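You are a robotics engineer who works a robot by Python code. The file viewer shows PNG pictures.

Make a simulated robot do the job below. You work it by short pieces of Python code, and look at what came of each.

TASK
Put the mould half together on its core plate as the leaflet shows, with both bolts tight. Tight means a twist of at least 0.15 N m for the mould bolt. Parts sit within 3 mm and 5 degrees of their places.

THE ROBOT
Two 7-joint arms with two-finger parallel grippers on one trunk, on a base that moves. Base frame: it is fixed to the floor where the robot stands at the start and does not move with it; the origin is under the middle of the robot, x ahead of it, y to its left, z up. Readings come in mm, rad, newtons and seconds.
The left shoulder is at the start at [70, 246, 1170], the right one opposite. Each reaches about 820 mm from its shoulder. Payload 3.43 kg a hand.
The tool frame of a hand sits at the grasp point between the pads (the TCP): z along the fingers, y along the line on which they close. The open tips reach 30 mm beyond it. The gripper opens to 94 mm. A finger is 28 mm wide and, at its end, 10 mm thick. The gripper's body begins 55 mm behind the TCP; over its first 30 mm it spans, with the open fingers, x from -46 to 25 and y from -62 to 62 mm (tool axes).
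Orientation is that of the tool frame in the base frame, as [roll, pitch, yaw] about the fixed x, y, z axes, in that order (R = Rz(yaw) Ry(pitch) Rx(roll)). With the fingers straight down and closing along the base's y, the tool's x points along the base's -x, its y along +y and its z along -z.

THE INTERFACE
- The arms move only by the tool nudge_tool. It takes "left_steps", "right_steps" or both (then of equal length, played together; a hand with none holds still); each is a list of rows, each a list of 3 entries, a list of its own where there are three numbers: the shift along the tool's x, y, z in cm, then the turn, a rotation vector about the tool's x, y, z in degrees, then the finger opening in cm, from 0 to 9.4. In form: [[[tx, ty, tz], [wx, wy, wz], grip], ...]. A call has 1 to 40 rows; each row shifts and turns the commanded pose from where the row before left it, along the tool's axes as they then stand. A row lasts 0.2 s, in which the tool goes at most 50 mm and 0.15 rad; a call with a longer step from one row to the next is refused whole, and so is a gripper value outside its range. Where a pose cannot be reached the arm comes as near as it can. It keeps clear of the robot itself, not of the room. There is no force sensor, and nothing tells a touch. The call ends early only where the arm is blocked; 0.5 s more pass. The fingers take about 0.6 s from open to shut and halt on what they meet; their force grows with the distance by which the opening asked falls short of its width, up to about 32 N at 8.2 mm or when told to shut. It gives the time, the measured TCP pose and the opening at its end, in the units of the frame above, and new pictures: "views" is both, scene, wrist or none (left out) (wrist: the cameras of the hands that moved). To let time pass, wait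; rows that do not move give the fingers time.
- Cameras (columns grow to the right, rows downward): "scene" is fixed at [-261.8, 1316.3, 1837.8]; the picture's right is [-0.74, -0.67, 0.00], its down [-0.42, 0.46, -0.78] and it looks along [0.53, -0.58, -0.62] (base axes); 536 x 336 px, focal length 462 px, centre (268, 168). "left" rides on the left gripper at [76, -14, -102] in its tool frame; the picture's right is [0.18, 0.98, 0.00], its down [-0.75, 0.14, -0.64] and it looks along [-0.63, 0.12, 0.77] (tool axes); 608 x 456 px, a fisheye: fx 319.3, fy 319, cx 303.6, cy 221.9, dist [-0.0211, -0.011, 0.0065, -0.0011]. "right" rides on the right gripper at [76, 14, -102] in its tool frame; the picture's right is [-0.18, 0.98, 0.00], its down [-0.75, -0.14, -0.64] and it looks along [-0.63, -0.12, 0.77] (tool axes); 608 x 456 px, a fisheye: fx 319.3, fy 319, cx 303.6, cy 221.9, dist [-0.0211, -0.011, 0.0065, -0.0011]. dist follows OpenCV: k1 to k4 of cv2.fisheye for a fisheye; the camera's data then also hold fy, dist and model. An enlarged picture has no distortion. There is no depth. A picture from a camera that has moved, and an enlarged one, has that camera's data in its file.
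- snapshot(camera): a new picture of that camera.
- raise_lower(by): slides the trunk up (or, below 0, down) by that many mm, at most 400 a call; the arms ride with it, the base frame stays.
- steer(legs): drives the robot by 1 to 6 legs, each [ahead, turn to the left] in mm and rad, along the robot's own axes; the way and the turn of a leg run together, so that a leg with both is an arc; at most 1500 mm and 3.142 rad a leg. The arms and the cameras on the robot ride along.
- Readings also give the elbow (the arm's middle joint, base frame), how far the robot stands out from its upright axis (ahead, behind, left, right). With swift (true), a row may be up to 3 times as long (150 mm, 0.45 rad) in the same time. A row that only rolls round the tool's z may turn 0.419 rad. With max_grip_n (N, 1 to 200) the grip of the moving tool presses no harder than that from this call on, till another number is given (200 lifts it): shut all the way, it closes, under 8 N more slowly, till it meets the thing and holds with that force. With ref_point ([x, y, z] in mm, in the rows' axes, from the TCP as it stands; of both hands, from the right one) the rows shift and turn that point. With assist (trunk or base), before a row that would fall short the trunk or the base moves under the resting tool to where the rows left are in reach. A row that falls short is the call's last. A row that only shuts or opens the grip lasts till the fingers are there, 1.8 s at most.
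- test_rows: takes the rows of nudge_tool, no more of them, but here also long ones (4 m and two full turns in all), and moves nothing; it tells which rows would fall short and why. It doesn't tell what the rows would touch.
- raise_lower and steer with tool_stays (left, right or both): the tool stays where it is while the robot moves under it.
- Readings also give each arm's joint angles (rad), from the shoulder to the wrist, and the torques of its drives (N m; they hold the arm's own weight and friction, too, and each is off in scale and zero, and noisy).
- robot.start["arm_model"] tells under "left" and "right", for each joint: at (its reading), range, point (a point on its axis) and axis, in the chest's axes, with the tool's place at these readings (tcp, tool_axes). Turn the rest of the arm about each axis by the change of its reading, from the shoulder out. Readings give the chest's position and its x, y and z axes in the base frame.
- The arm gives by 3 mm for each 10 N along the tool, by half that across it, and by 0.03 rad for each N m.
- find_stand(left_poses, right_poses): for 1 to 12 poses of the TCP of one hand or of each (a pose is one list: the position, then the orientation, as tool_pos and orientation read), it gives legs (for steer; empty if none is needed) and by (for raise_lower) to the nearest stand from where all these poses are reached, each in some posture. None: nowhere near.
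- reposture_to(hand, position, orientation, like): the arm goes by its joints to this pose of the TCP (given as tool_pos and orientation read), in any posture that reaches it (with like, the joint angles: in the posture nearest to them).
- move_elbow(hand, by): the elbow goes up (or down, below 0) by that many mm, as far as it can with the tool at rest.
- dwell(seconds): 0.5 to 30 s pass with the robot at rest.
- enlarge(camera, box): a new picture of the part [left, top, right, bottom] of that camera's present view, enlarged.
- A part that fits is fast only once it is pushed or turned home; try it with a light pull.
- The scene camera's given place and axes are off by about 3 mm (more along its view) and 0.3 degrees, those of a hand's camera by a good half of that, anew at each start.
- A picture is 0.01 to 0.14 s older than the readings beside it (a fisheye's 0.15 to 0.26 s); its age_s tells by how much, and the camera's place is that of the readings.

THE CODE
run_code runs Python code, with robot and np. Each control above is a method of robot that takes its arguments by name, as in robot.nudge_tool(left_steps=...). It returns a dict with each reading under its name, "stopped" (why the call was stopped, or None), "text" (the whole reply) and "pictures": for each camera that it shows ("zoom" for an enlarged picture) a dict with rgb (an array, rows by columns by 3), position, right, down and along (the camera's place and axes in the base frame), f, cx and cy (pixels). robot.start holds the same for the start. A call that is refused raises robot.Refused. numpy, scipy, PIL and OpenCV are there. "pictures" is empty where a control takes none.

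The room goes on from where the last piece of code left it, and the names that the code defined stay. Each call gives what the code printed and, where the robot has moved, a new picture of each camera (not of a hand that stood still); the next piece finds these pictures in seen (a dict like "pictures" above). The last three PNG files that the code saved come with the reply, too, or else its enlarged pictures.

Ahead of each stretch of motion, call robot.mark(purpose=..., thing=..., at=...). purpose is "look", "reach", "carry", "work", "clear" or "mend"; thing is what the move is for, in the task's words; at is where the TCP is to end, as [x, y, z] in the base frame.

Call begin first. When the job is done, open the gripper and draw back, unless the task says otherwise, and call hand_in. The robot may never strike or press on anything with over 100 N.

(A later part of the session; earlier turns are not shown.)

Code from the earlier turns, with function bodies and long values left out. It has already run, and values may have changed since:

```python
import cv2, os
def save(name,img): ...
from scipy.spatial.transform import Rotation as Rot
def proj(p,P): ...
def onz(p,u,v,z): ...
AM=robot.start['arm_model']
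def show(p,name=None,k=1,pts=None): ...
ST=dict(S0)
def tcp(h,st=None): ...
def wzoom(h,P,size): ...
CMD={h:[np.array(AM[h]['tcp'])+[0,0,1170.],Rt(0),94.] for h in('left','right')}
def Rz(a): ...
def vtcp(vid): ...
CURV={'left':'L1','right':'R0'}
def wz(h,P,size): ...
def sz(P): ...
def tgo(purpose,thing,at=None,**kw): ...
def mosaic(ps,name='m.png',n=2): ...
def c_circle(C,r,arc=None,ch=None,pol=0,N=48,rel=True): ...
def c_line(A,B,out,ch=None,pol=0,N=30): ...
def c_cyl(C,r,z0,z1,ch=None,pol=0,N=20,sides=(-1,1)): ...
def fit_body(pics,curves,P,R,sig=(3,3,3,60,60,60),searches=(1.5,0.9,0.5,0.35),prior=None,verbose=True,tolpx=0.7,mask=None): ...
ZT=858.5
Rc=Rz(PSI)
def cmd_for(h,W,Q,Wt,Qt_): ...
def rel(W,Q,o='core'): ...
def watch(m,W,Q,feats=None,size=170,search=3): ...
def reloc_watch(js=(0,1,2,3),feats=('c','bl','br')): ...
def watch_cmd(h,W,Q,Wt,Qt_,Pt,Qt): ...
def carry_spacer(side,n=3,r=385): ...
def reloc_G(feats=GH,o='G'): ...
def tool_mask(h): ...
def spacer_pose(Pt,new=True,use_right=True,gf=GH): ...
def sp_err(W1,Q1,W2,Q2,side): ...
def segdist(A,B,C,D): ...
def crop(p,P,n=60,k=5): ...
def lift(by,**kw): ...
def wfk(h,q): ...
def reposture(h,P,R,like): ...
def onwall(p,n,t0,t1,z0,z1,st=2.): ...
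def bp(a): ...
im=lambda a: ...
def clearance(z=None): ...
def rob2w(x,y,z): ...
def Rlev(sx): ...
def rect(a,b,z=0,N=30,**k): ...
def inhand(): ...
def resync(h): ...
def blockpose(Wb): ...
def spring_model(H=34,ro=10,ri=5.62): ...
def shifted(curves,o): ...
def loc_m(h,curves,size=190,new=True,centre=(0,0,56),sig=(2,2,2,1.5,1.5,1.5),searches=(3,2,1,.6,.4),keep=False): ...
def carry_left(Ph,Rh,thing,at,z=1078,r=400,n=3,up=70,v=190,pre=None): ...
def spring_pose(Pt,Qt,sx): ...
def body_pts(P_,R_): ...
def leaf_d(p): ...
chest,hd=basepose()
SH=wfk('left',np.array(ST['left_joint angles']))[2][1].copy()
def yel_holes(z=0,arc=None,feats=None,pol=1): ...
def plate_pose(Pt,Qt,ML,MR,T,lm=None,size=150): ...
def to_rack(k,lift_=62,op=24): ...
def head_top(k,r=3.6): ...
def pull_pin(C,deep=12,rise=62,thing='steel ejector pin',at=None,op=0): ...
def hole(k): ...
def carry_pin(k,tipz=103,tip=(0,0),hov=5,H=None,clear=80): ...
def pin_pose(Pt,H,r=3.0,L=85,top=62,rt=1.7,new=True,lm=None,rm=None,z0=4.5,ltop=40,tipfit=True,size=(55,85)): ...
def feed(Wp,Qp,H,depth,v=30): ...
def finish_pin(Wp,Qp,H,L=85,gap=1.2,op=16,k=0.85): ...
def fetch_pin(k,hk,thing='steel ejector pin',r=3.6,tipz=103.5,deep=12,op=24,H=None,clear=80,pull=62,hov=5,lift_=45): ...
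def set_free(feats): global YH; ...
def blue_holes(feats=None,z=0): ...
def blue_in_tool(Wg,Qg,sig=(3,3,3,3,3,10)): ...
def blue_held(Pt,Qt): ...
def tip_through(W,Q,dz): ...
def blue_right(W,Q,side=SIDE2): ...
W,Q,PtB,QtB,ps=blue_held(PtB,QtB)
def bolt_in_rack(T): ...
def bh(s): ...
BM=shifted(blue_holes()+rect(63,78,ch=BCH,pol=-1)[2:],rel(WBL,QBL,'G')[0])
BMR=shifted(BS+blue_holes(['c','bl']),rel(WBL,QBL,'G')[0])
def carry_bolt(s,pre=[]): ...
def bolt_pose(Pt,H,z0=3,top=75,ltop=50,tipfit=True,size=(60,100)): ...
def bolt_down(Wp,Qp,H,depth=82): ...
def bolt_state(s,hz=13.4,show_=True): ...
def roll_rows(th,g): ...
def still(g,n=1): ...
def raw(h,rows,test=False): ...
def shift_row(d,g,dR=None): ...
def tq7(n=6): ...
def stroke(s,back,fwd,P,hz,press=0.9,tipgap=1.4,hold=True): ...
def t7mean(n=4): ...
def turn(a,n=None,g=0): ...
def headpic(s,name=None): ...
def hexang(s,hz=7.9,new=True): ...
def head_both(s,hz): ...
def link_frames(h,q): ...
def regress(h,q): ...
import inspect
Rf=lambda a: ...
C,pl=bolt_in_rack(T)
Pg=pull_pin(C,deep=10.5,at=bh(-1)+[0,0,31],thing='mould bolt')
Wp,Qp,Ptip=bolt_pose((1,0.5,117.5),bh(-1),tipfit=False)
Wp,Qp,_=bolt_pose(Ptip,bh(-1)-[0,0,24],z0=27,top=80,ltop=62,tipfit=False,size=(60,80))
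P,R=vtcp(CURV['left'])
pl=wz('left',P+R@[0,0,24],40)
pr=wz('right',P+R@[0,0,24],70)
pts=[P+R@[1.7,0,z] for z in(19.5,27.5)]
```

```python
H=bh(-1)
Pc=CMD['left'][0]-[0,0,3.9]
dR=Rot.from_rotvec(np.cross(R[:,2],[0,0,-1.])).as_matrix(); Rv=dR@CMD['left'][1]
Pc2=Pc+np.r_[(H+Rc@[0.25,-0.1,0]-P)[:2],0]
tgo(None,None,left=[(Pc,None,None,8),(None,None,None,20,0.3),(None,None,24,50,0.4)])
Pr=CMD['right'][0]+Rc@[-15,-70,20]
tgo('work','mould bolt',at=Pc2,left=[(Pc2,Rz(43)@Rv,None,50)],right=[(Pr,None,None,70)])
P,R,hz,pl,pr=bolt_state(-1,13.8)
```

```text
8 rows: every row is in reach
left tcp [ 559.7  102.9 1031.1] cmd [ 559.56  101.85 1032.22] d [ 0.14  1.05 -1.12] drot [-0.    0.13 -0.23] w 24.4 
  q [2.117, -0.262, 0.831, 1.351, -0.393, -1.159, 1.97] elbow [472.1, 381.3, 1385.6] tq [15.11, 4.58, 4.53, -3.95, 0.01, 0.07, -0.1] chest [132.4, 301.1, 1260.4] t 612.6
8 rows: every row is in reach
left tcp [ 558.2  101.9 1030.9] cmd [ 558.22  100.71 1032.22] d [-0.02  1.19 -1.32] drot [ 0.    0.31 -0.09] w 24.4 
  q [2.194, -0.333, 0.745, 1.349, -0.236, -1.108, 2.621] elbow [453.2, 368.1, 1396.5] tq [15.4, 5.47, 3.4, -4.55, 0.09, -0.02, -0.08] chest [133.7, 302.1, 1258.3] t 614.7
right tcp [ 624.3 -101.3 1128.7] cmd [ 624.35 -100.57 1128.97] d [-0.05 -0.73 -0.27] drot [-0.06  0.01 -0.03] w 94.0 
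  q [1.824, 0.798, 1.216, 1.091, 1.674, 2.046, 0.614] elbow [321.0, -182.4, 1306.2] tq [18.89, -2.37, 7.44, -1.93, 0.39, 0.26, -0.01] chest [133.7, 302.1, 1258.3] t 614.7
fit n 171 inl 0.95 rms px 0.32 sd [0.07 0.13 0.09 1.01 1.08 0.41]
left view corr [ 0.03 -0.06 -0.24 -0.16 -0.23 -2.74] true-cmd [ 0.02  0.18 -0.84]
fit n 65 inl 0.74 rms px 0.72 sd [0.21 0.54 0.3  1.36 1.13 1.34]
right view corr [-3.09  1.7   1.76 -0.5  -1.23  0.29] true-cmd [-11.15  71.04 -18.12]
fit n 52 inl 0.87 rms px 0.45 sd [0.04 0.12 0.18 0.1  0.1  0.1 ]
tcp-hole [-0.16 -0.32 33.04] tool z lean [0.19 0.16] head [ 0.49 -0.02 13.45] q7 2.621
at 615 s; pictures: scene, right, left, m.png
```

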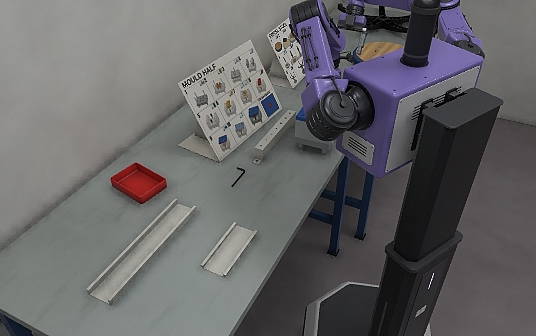

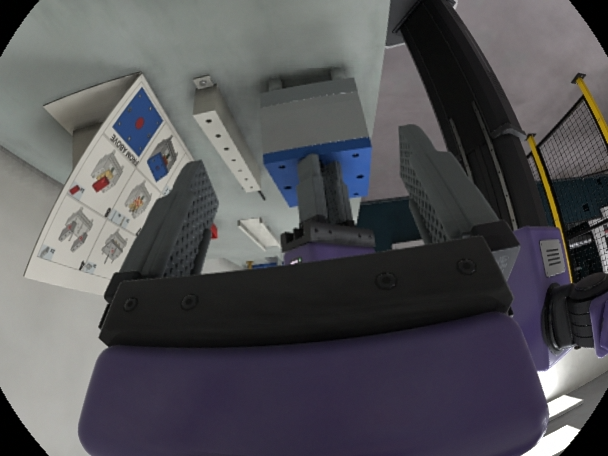

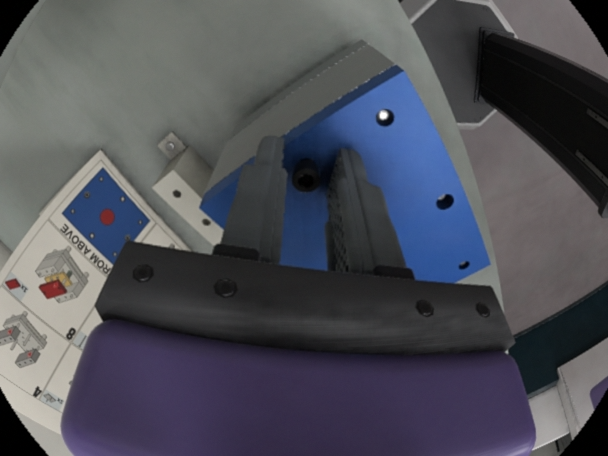

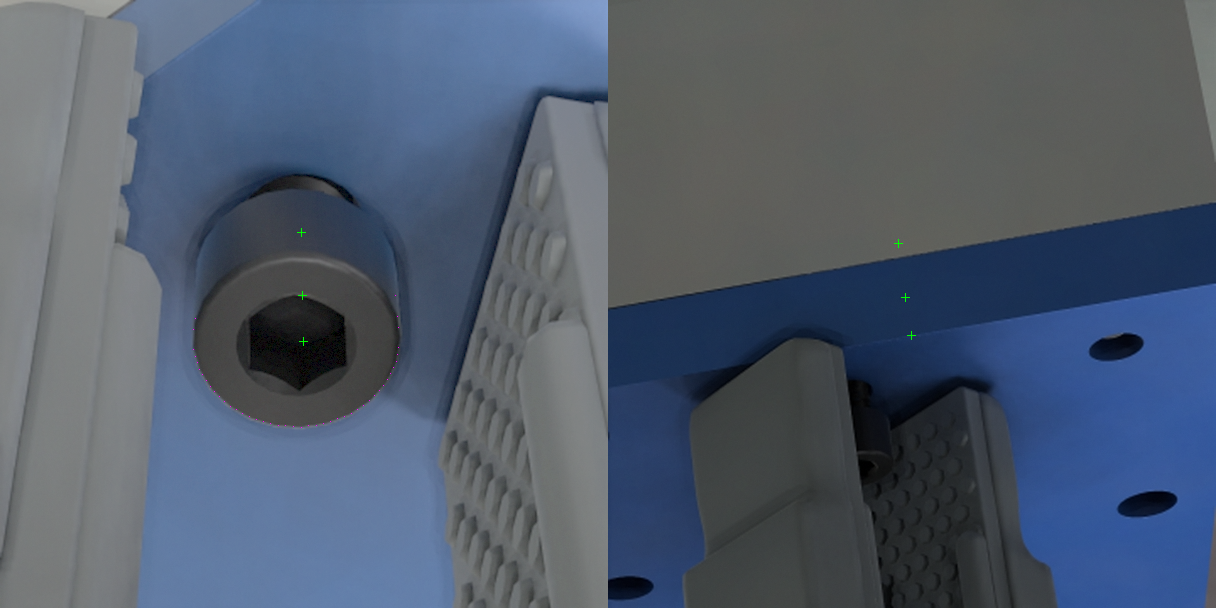

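```python
b=loc_m('right',BMR,size=170,keep=False,centre=(0,-20,65))
TH=5.7
e=H+Rc@[0.35,-0.05,30+1.4+0.9]-P
rows=shift_row(e,24)+still(24)+still(0,2)+shift_row([0,0,-0.9],0)+roll_rows(TH,0)+still(0,2)
r=raw('left',rows,test=True); assert 'every row is in reach' in r['text']
raw('left',rows)
raw('left',still(24,2))
P,R,hz,pl,pr=bolt_state(-1,12.5)
```

```text
fit n 404 inl 0.99 rms px 0.2 sd [0.04 0.11 0.05 0.37 0.36 0.38]
right view corr [-0.34 -0.43 -0.22  0.43 -0.42 -4.36] true-cmd [-0.43 -1.66 -0.11]
every row is in reach
left tcp [ 560.2  103.3 1029.3] cmd [ 558.62  101.13 1030.58] d [ 1.58  2.17 -1.28] drot [-0.18  0.11  0.01] w 11.8 
  q [1.419, -0.005, 1.632, 1.353, -1.101, -1.95, -2.429] elbow [526.5, 436.9, 1214.8] tq [17.22, -0.96, 8.07, 2.1, -0.23, 0.12, -0.15] chest [132.5, 302.4, 1256.8] t 620.2
left tcp [ 560.6  103.1 1029.3] cmd [ 558.62  101.13 1030.58] d [ 1.98  1.97 -1.28] drot [-0.18  0.11 -0.1 ] w 23.8 
  q [1.419, -0.005, 1.632, 1.353, -1.101, -1.95, -2.431] elbow [527.8, 439.1, 1215.8] tq [16.23, -1.46, 7.91, 2.23, 0.1, 0.13, -0.09] chest [132.7, 302.3, 1256.8] t 621.0
fit n 148 inl 0.93 rms px 0.34 sd [0.08 0.1  0.08 1.14 1.03 0.65]
left view corr [-0.92 -0.7  -0.97 -0.65 -0.45 -1.85] true-cmd [ 0.09  0.34 -1.14]
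fit n 471 inl 0.96 rms px 0.28 sd [0.04 0.11 0.05 0.35 0.37 0.38]
right view corr [-0.3   0.29 -0.41 -0.47 -0.11 -0.76] true-cmd [-0.73 -1.37 -0.52]
fit n 52 inl 1.0 rms px 0.34 sd [0.03 0.1  0.15 0.1  0.1  0.1 ]
tcp-hole [ 0.46  0.08 31.1 ] tool z lean [ 0.18 -0.14] head [ 0.24 -0.11 12.7 ] q7 -2.429
at 622 s; pictures: scene, left, m.png
```

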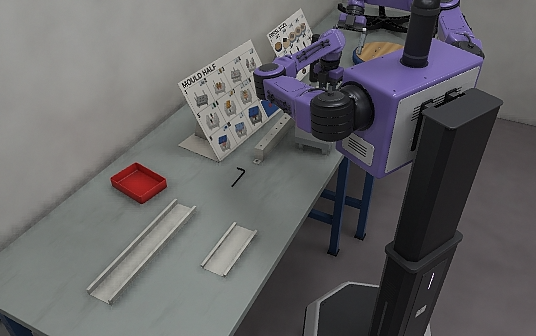

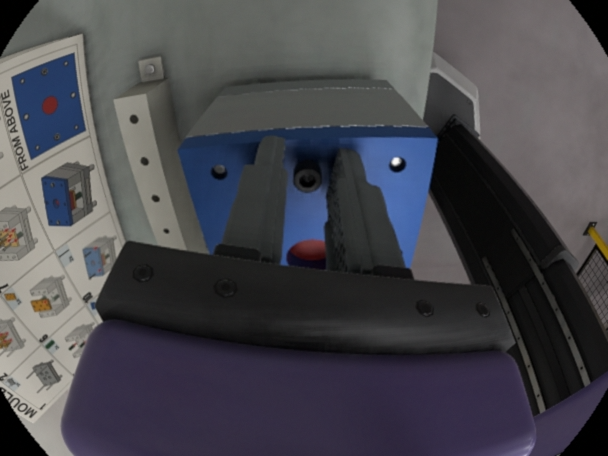

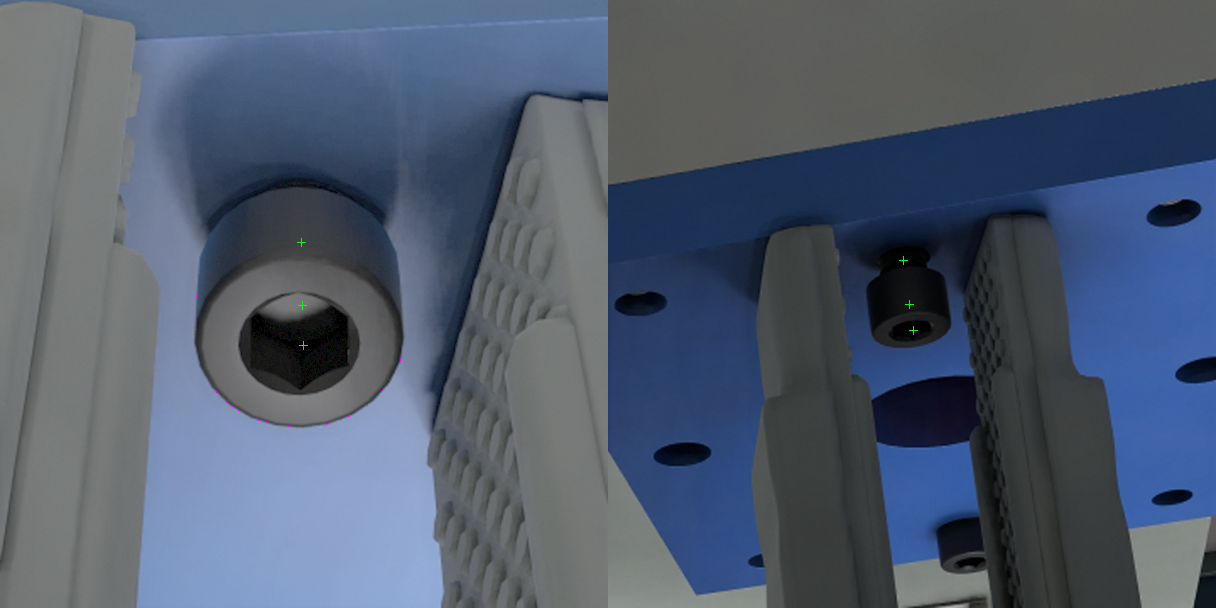

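```python
for i,(bk,fw) in enumerate([(5.8,6.0),(6.0,6.0),(6.0,6.0)]):
    P,R,hz,pl,pr=stroke(-1,bk,fw,P,hz-1.19,hold=False)
    if hz<8.3: break
```

```text
every row is in reach
left tcp [ 559.   102.7 1031.3] cmd [ 558.48  100.89 1031.77] d [ 0.52  1.81 -0.47] drot [-0.11  0.05  0.08] w 23.8 
  q [2.185, -0.321, 0.754, 1.354, -0.264, -1.107, 2.737] elbow [457.3, 372.8, 1397.6] tq [15.39, 5.98, 3.83, -4.04, -0.08, 0.09, -0.13] chest [134.2, 302.8, 1259.1] t 625.5
every row is in reach
left tcp [ 559.6  101.7 1030.3] cmd [ 558.48  100.89 1030.87] d [ 1.12  0.81 -0.57] drot [-0.12 -0.08  0.01] w 11.9 
  q [1.377, -0.009, 1.672, 1.354, -1.133, -1.993, -2.611] elbow [525.8, 436.1, 1207.2] tq [16.87, -1.16, 7.82, 2.59, -0.08, 0.14, -0.07] chest [132.7, 301.5, 1259.3] t 630.3
left tcp [ 559.8  101.5 1030.2] cmd [ 558.48  100.89 1030.87] d [ 1.32  0.61 -0.67] drot [-0.24 -0.06 -0.04] w 23.8 
  q [1.377, -0.009, 1.672, 1.351, -1.133, -1.991, -2.613] elbow [525.8, 436.1, 1207.2] tq [15.41, -1.49, 7.26, 2.25, 0.09, 0.07, -0.1] chest [132.5, 301.7, 1259.3] t 631.1
fit n 167 inl 0.96 rms px 0.27 sd [0.07 0.1  0.07 1.11 0.88 0.57]
left view corr [-0.83 -0.35 -0.31 -0.46 -0.29 -2.17] true-cmd [ 0.19  0.34 -1.32]
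fit n 440 inl 0.98 rms px 0.32 sd [0.04 0.11 0.05 0.37 0.37 0.39]
right view corr [-0.31  0.12  0.16 -0.28 -0.4  -0.15] true-cmd [-1.04 -1.25 -0.37]
fit n 52 inl 0.9 rms px 0.39 sd [0.01 0.12 0.17 0.1  0.1  0.1 ]
tcp-hole [ 0.34 -0.13 31.22] tool z lean [ 0.27 -0.22] head [ 0.29 -0.07 11.5 ] q7 -2.615
every row is in reach
left tcp [ 557.3  101.  1030.8] cmd [ 558.38  100.89 1031.96] d [-1.08  0.11 -1.16] drot [-0.07  0.16  0.2 ] w 23.8 
  q [2.185, -0.326, 0.754, 1.346, -0.253, -1.114, 2.738] elbow [457.0, 370.2, 1392.8] tq [15.43, 5.5, 3.63, -4.08, 0.01, 0.1, -0.12] chest [133.5, 302.4, 1258.6] t 635.7
every row is in reach
left tcp [ 558.2  101.7 1029.1] cmd [ 558.38  100.89 1031.06] d [-0.18  0.81 -1.96] drot [-0.38  0.18 -0.33] w 11.8 
  q [1.372, -0.007, 1.681, 1.354, -1.131, -1.998, -2.618] elbow [523.6, 438.8, 1204.1] tq [16.11, -0.67, 7.41, 1.84, -0.1, -0.51, -0.15] chest [133.8, 301.5, 1258.6] t 640.5
left tcp [ 559.1  103.  1030.3] cmd [ 558.38  100.89 1031.06] d [ 0.72  2.11 -0.76] drot [-0.38  0.18 -0.33] w 23.8 
  q [1.374, -0.005, 1.681, 1.354, -1.129, -1.998, -2.618] elbow [523.6, 438.8, 1204.1] tq [16.76, -1.95, 7.74, 2.31, 0.07, 0.1, -0.05] chest [133.3, 302.6, 1258.0] t 641.3
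fit n 164 inl 0.99 rms px 0.27 sd [0.07 0.1  0.07 1.12 0.88 0.57]
left view corr [-0.33  0.05 -0.98 -0.39  0.64 -3.7 ] true-cmd [ 0.18  1.02 -1.56]
fit n 436 inl 0.97 rms px 0.3 sd [0.04 0.11 0.05 0.37 0.37 0.39]
right view corr [ 0.23 -0.21  0.07  0.37  0.2   0.12] true-cmd [-0.81 -1.46 -0.3 ]
fit n 52 inl 0.9 rms px 0.36 sd [0.01 0.12 0.17 0.1  0.1  0.1 ]
tcp-hole [ 0.46  0.54 31.16] tool z lean [ 0.01 -0.26] head [ 0.28 -0.06 10.31] q7 -2.618
every row is in reach
left tcp [ 559.1  100.9 1030.9] cmd [ 558.38  100.22 1032.19] d [ 0.72  0.68 -1.29] drot [0.   0.33 0.08] w 23.8 
  q [2.176, -0.323, 0.757, 1.34, -0.257, -1.121, 2.738] elbow [459.0, 371.1, 1394.0] tq [14.53, 5.19, 3.83, -4.57, -0.04, -0.01, -0.14] chest [133.4, 302.6, 1258.5] t 646.1
every row is in reach
left tcp [ 557.6  101.8 1029.3] cmd [ 558.38  100.22 1031.29] d [-0.78  1.58 -1.99] drot [-0.34  0.06 -0.1 ] w 12.0 
  q [1.375, -0.01, 1.682, 1.351, -1.129, -2.002, -2.613] elbow [525.3, 436.1, 1205.3] tq [17.58, -0.08, 8.99, 2.22, -0.56, -0.21, -0.14] chest [133.4, 302.3, 1257.0] t 650.9
left tcp [ 559.7  101.9 1030.7] cmd [ 558.38  100.22 1031.29] d [ 1.32  1.68 -0.59] drot [-0.34  0.06 -0.1 ] w 23.9 
  q [1.377, -0.01, 1.682, 1.349, -1.126, -2.004, -2.613] elbow [521.9, 435.2, 1205.6] tq [16.54, -1.81, 7.84, 2.46, 0.0, 0.06, -0.06] chest [133.6, 302.4, 1257.0] t 651.7
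fit n 164 inl 0.99 rms px 0.26 sd [0.07 0.09 0.07 1.11 0.88 0.57]
left view corr [ 0.21 -0.33 -0.93 -0.94 -0.52 -3.28] true-cmd [ 1.03  0.6  -0.93]
fit n 433 inl 0.97 rms px 0.33 sd [0.04 0.11 0.05 0.38 0.37 0.39]
right view corr [ 0.03 -0.08 -0.28  0.44  0.35 -0.11] true-cmd [-0.77 -1.53 -0.58]
fit n 52 inl 0.9 rms px 0.47 sd [0.02 0.12 0.18 0.1  0.1  0.1 ]
tcp-hole [ 0.93 -0.76 32.03] tool z lean [ 0.12 -0.24] head [0.31 0.04 8.84] q7 -2.613
at 652 s; pictures: scene, left, m.png
```

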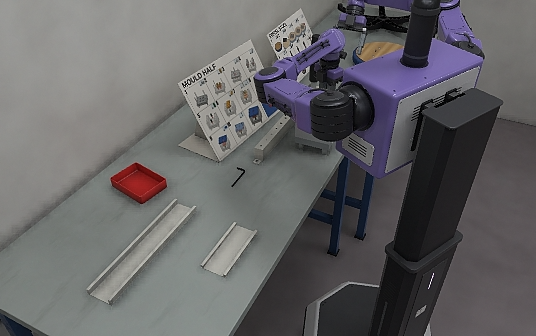

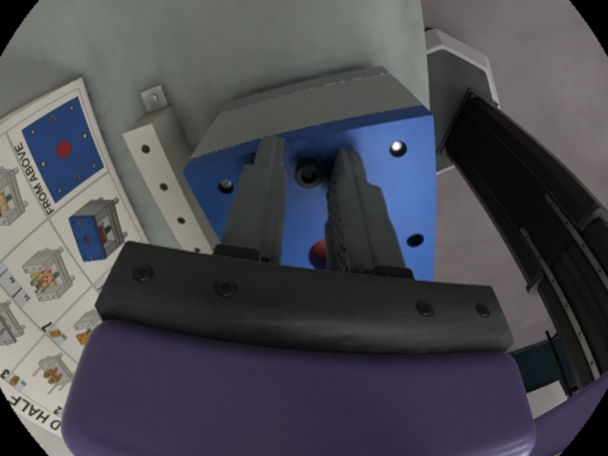

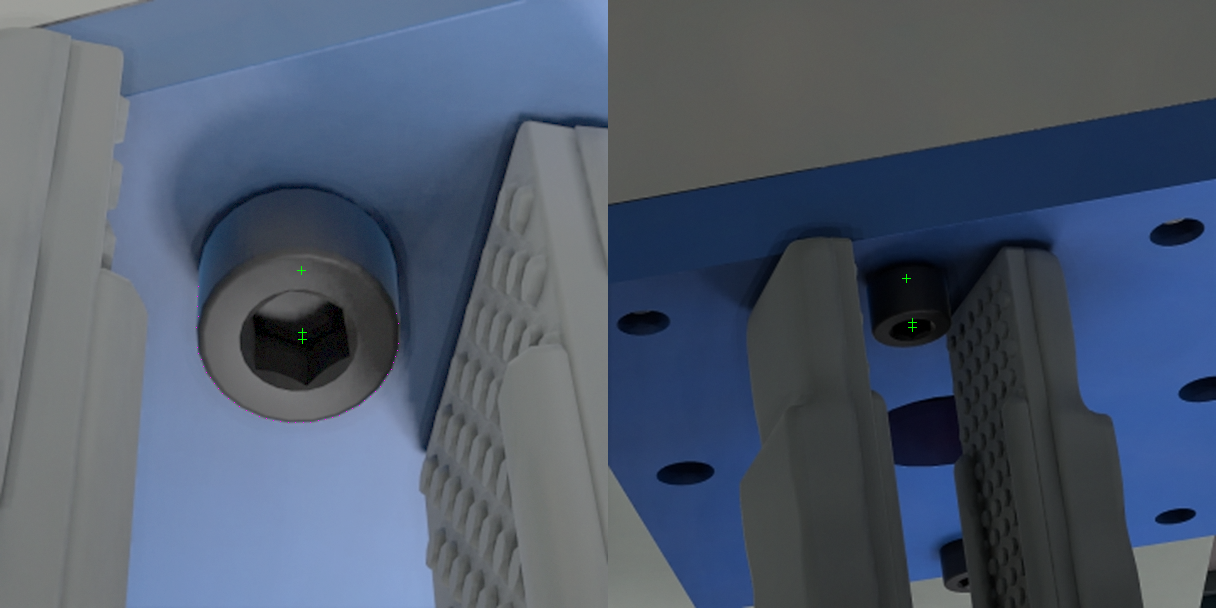

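```python
P,R,hz,pl,pr=stroke(-1,6.0,6.0,P,8.0,press=0.7,tipgap=1.3,hold=False)
h0=hexang(-1,new=False); save('h.png',h0)
```

```text
every row is in reach
left tcp [ 558.1  100.7 1029.5] cmd [ 557.53  100.63 1031.26] d [ 0.57  0.07 -1.76] drot [-0.1   0.23  0.08] w 23.9 
  q [2.173, -0.319, 0.764, 1.346, -0.272, -1.119, 2.752] elbow [460.4, 371.3, 1394.2] tq [15.37, 5.59, 3.64, -4.22, 0.0, 0.03, -0.13] chest [134.0, 302.7, 1259.4] t 656.3
every row is in reach
left tcp [ 558.9  101.2 1029. ] cmd [ 557.53  100.63 1030.56] d [ 1.37  0.57 -1.56] drot [-0.22  0.05 -0.33] w 11.8 
  q [1.361, -0.01, 1.688, 1.353, -1.14, -2.009, -2.613] elbow [524.8, 436.5, 1204.6] tq [16.08, -1.5, 7.32, 2.89, 0.27, -0.03, -0.1] chest [133.7, 301.8, 1260.2] t 661.1
left tcp [ 558.5  101.9 1029. ] cmd [ 557.53  100.63 1030.56] d [ 0.97  1.27 -1.56] drot [-0.22  0.11  0.19] w 23.9 
  q [1.363, -0.01, 1.686, 1.354, -1.138, -2.007, -2.604] elbow [524.8, 436.5, 1204.6] tq [16.39, -1.32, 7.8, 2.12, -0.11, 0.0, -0.12] chest [133.4, 302.2, 1260.2] t 661.9
fit n 166 inl 0.98 rms px 0.24 sd [0.07 0.1  0.07 1.11 0.88 0.57]
left view corr [-0.97 -0.49 -0.27 -1.04 -0.54 -3.22] true-cmd [ 0.11  0.51 -1.07]
fit n 434 inl 0.95 rms px 0.2 sd [0.04 0.11 0.05 0.35 0.37 0.38]
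right view corr [-0.28  0.15  0.03 -0.3  -0.35 -0.23] true-cmd [-1.05 -1.39 -0.54]
fit n 52 inl 0.94 rms px 0.39 sd [0.01 0.11 0.17 0.1  0.1  0.1 ]
tcp-hole [-0.66  0.1  31.16] tool z lean [ 0.17 -0.16] head [ 0.27 -0.07  7.83] q7 -2.604
at 662 s; pictures: scene, m.png, h.png
```

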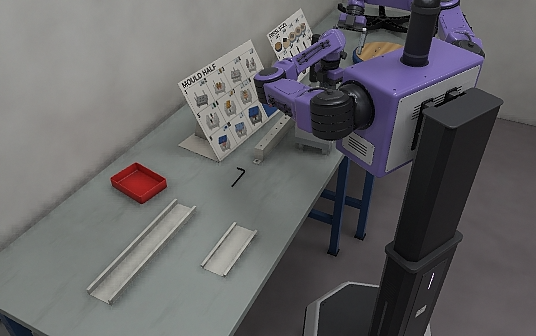

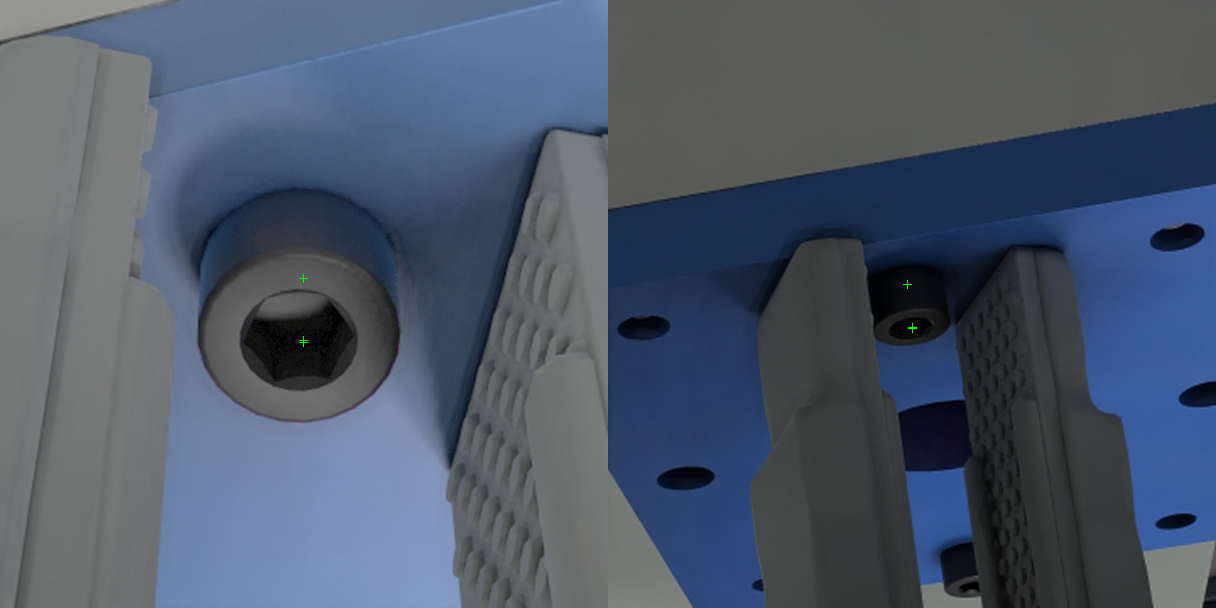

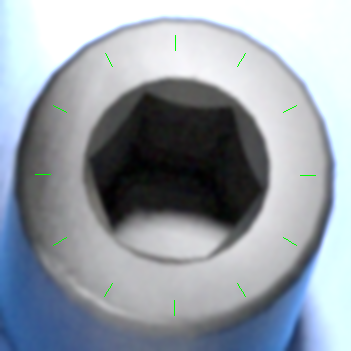

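```python
t=stroke(-1,6.0,4.71,P,7.9,press=0.2,tipgap=1.3,hold=True); print(t)
h1=hexang(-1); mosaic([h0,h1])
```

```text
every row is in reach
left tcp [ 560.3  101.3 1029.2] cmd [ 558.46  100.72 1030.91] d [ 1.84  0.58 -1.71] drot [-0.17  0.08  0.37] w 23.9 
  q [2.164, -0.309, 0.773, 1.346, -0.293, -1.121, 2.765] elbow [458.6, 373.6, 1392.2] tq [15.54, 5.14, 3.93, -4.02, -0.01, 0.09, -0.08] chest [132.8, 302.4, 1259.9] t 666.5
every row is in reach
left tcp [ 560.4  101.8 1029.6] cmd [ 558.46  100.72 1030.71] d [ 1.94  1.08 -1.11] drot [-0.05  0.12 -0.1 ] w 12.2 
  q [1.494, -0.005, 1.534, 1.349, -1.059, -1.84, -1.389] elbow [528.7, 434.8, 1238.9] tq [16.23, -0.36, 7.45, 2.03, 0.2, 0.09, -0.09] chest [132.8, 300.9, 1262.2] t 670.9
[-0.09]
fit n 209 inl 1.0 rms px 0.31 sd [0.1  0.1  0.09 0.91 1.15 0.42]
left view corr [-1.36 -0.22  0.55  0.15  0.68 -4.46] true-cmd [ 0.14  0.18 -1.08]
at 671 s; pictures: scene, left, m.png
```

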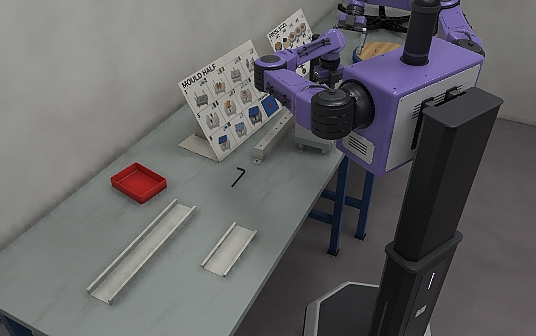

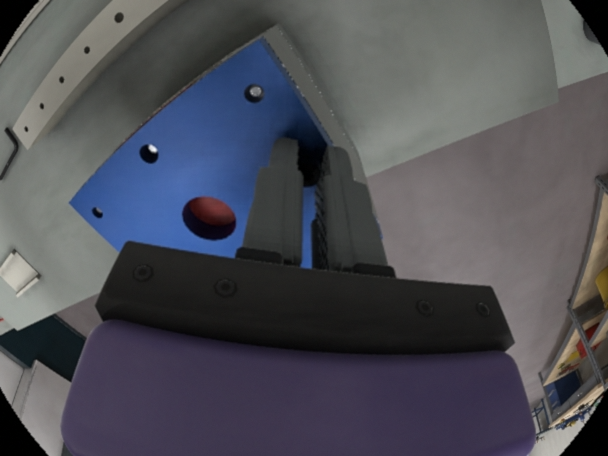

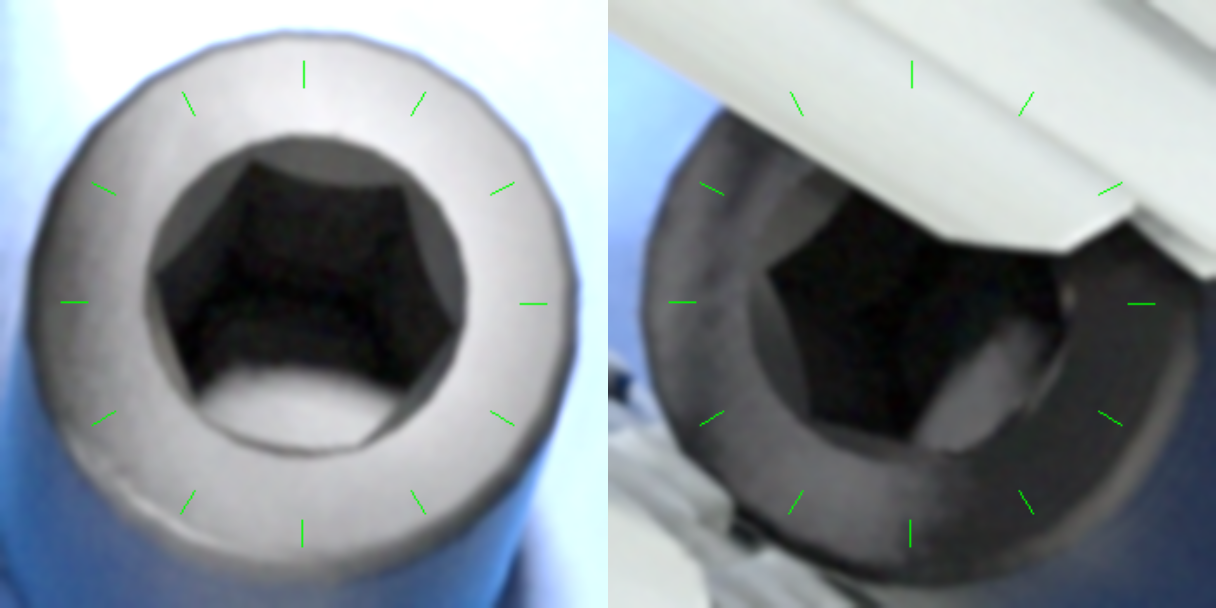

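```python
import io,contextlib
def creep(h,deg,n,g=0):
    t0=ST['clock']
    with contextlib.redirect_stdout(io.StringIO()): raw(h,turn(np.radians(deg*n),n=n,g=g))
    P_,R_=tcp(h); lag=np.degrees(Rot.from_matrix(R_@CMD[h][1].T).as_rotvec())[2]
    print('deg/row',deg,'n',n,'dt',round(ST['clock']-t0,1),'lag',lag.round(2),'t7',ST[h+'_joint torques'][6],'w',ST[h+'_width']); return ST[h+'_joint torques'][6]
for d,n in((0.5,4),(0.5,3),(1,3),(1,3),(2,3),(2,3)): creep('left',d,n)
```

```text
deg/row 0.5 n 4 dt 1.0 lag 0.24 t7 -0.24 w 12.3
deg/row 0.5 n 3 dt 0.8 lag 0.19 t7 -0.24 w 12.2
deg/row 1 n 3 dt 0.9 lag 0.33 t7 -0.2 w 12.2
deg/row 1 n 3 dt 0.9 lag 0.35 t7 -0.21 w 12.1
deg/row 2 n 3 dt 1.0 lag 0.1 t7 -0.16 w 11.9
deg/row 2 n 3 dt 0.9 lag 0.26 t7 -0.24 w 11.8
at 677 s; pictures: scene, left
```

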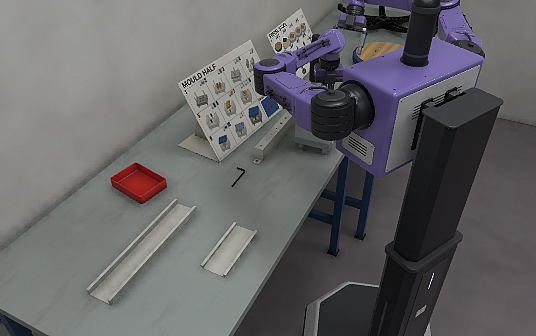

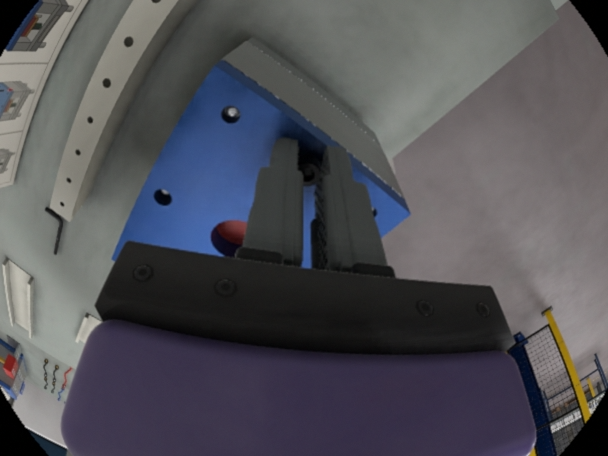

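```python
h2=hexang(-1); save('h.png',np.hstack([h0,h1,h2]))
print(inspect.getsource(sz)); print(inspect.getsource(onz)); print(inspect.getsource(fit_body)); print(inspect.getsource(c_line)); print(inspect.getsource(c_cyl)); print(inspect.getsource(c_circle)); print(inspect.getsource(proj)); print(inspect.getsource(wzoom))
K0=np.array([610,510,ZT+3])
ps=sz(K0,130); pk=wz('left',K0,130); mosaic([ps,pk])
```

```text
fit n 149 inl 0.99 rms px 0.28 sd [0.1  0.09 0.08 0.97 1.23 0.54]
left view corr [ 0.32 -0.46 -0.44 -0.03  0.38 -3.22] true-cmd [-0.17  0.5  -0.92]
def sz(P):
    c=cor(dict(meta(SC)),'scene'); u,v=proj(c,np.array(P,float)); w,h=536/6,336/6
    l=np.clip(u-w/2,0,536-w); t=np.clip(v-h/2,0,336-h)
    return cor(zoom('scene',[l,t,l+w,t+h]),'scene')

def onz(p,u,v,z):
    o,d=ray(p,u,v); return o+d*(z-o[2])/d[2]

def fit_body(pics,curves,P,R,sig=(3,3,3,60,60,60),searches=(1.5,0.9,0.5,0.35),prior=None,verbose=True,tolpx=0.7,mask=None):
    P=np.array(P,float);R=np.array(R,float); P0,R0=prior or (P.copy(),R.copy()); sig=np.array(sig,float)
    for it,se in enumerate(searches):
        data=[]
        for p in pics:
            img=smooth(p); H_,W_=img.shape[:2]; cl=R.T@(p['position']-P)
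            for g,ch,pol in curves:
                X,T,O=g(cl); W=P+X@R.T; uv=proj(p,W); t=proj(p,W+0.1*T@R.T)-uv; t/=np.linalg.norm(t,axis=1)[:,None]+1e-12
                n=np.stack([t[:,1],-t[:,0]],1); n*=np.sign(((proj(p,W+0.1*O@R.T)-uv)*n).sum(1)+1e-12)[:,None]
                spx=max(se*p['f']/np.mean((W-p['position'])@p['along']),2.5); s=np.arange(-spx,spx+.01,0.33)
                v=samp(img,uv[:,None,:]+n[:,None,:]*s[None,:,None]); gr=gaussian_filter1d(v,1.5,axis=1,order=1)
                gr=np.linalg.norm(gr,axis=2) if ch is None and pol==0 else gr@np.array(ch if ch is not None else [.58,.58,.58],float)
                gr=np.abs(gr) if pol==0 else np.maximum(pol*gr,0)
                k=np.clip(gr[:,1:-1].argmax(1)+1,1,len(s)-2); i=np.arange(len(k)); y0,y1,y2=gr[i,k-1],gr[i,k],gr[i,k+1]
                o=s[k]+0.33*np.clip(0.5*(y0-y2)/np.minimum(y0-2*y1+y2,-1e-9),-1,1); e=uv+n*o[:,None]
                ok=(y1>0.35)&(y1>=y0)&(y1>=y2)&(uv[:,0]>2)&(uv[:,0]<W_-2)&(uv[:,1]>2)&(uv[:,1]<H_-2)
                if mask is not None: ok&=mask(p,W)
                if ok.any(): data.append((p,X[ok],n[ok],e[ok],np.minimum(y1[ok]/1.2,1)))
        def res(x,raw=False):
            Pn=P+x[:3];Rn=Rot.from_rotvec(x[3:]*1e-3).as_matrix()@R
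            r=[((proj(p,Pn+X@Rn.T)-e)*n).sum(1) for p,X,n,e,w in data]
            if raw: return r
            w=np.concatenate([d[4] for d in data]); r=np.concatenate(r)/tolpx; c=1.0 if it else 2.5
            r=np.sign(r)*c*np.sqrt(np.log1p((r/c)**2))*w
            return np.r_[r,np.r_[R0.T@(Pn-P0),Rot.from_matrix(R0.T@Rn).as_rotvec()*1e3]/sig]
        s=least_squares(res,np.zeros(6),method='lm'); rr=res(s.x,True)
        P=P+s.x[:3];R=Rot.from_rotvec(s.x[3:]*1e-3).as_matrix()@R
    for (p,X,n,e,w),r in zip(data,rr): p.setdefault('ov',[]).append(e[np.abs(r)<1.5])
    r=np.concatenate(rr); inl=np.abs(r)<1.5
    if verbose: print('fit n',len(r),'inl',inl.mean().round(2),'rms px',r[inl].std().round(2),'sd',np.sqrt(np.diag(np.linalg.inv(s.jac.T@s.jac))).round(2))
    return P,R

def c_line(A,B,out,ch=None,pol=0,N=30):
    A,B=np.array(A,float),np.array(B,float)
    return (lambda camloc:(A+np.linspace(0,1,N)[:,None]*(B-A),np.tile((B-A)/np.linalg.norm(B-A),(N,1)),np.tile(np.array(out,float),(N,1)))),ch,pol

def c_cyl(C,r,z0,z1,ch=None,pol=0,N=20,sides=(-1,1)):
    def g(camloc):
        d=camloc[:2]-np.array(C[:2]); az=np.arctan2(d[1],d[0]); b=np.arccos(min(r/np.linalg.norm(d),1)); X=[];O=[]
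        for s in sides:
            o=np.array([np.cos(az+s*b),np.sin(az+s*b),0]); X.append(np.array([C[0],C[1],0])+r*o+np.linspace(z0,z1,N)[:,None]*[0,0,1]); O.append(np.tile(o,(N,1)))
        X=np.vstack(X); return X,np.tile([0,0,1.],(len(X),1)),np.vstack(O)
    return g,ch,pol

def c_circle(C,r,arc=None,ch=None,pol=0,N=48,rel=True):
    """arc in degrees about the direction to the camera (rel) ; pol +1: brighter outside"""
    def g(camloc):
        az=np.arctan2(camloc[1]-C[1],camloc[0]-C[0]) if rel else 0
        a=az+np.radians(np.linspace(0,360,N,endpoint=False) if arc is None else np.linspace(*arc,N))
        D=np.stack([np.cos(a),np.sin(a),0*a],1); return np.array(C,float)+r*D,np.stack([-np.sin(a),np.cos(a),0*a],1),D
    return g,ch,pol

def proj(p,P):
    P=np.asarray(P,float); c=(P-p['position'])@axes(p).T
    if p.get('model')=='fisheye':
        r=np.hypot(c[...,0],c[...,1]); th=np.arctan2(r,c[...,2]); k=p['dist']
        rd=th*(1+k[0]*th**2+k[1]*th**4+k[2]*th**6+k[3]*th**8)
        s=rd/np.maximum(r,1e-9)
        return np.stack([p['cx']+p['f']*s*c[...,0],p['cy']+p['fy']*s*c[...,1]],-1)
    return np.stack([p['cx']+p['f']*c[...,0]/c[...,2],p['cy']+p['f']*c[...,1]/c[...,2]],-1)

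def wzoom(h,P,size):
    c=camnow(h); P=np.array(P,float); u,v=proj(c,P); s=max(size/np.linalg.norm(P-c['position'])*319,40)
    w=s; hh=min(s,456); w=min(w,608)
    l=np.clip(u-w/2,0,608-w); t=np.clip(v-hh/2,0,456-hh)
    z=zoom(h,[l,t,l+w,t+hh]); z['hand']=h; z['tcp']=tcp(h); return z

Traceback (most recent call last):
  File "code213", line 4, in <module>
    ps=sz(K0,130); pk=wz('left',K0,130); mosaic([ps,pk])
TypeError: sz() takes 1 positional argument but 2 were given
at 677 s; pictures: scene, h.png
```

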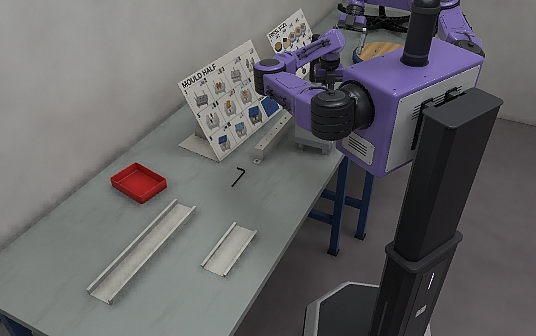

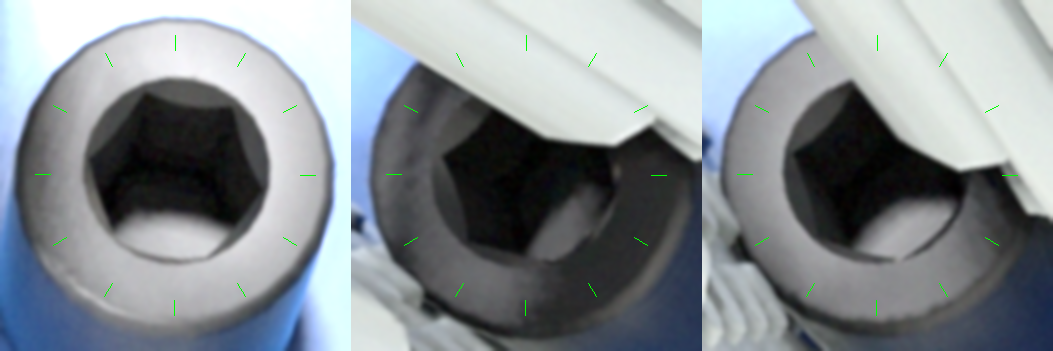

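```python
K0=np.array([610,510,ZT+3])
ps=sz(K0); pk=wz('left',K0,140); 
print(ps['rgb'].shape,pk['rgb'].shape)
save('a.png',cv2.resize(ps['rgb'],None,fx=2,fy=2,interpolation=cv2.INTER_CUBIC)); save('b.png',pk['rgb'])
```

```text
(336, 536, 3) (608, 608, 3)
at 677 s; pictures: a.png, b.png
```

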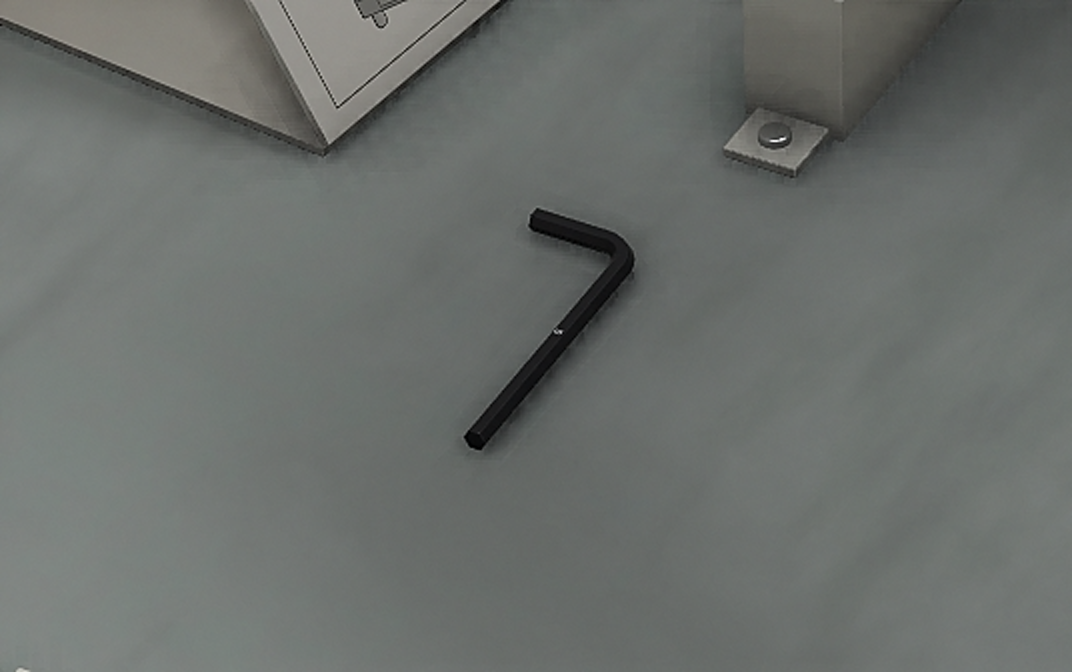

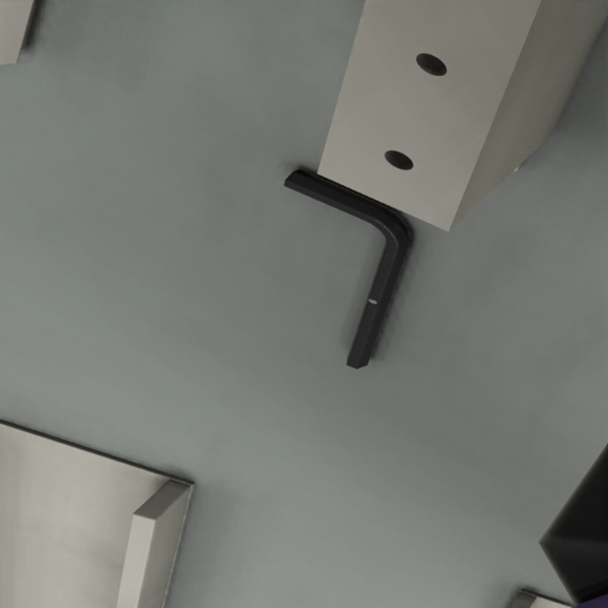

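```python
z=ZT+3
E=onz(ps,474/2,441/2,z); S=onz(ps,534/2,219/2,z); A1=onz(ps,612/2,278/2,z); A2=onz(ps,600/2,240/2,z); print(E,S,A1,A2)
E2=onz(pk,357,361,z); S2=onz(pk,291,178,z); B1=onz(pk,393,255,z); B2=onz(pk,370,210,z); print(E2,S2,B1,B2)
u=E2-B1; u/=np.linalg.norm(u); s_=S2-B2; s_/=np.linalg.norm(s_); print(u,s_,u@s_,np.degrees(np.arctan2(u[1],u[0])))
u1=(E-A1)/np.linalg.norm(E-A1); print(u1,np.degrees(np.arctan2(u1[1],u1[0])))
KC=E2+u*((S2-E2)@u); print('corner',KC,'long',np.linalg.norm(E2-KC),'short',np.linalg.norm(S2-KC))
KC1=E+u1*((S-E)@u1); print('corner',KC1,'long',np.linalg.norm(E-KC1),'short',np.linalg.norm(S-KC1))
print(AM['left']['range'],AM['right']['range'],chest,hd,SH)
```

```text
[591.02 552.65 861.5 ] [647.66 473.37 861.5 ] [612.47 477.59 861.5 ] [626.99 467.65 861.5 ]
[592.39 552.35 861.5 ] [648.24 473.88 861.5 ] [612.19 481.98 861.5 ] [626.85 466.67 861.5 ]
[-0.27  0.96  0.  ] [0.95 0.32 0.  ] 0.050643864440453504 105.71423062171706
[-0.27  0.96  0.  ] 105.94527459574991
corner [616.95 465.07 861.5 ] long 90.66079098677052 short 32.511132195597014
corner [616.24 464.39 861.5 ] long 91.79396970022022 short 32.67112233862705
[[-1.15192, 2.96706], [-0.40143, 2.56563], [-2.56563, 2.56563], [0.03491, 2.51327], [-2.86234, 2.86234], [-2.86234, 2.86234], [-3.00197, 3.00197]] [[-1.15192, 2.96706], [-0.40143, 2.56563], [-2.56563, 2.56563], [0.03491, 2.51327], [-2.86234, 2.86234], [-2.86234, 2.86234], [-3.00197, 3.00197]] [ 132.5  301.7 1260.2] -12.297634764526975 [ 253.23  527.36 1260.3 ]
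at 677 s; pictures: none, as the robot has not moved
```

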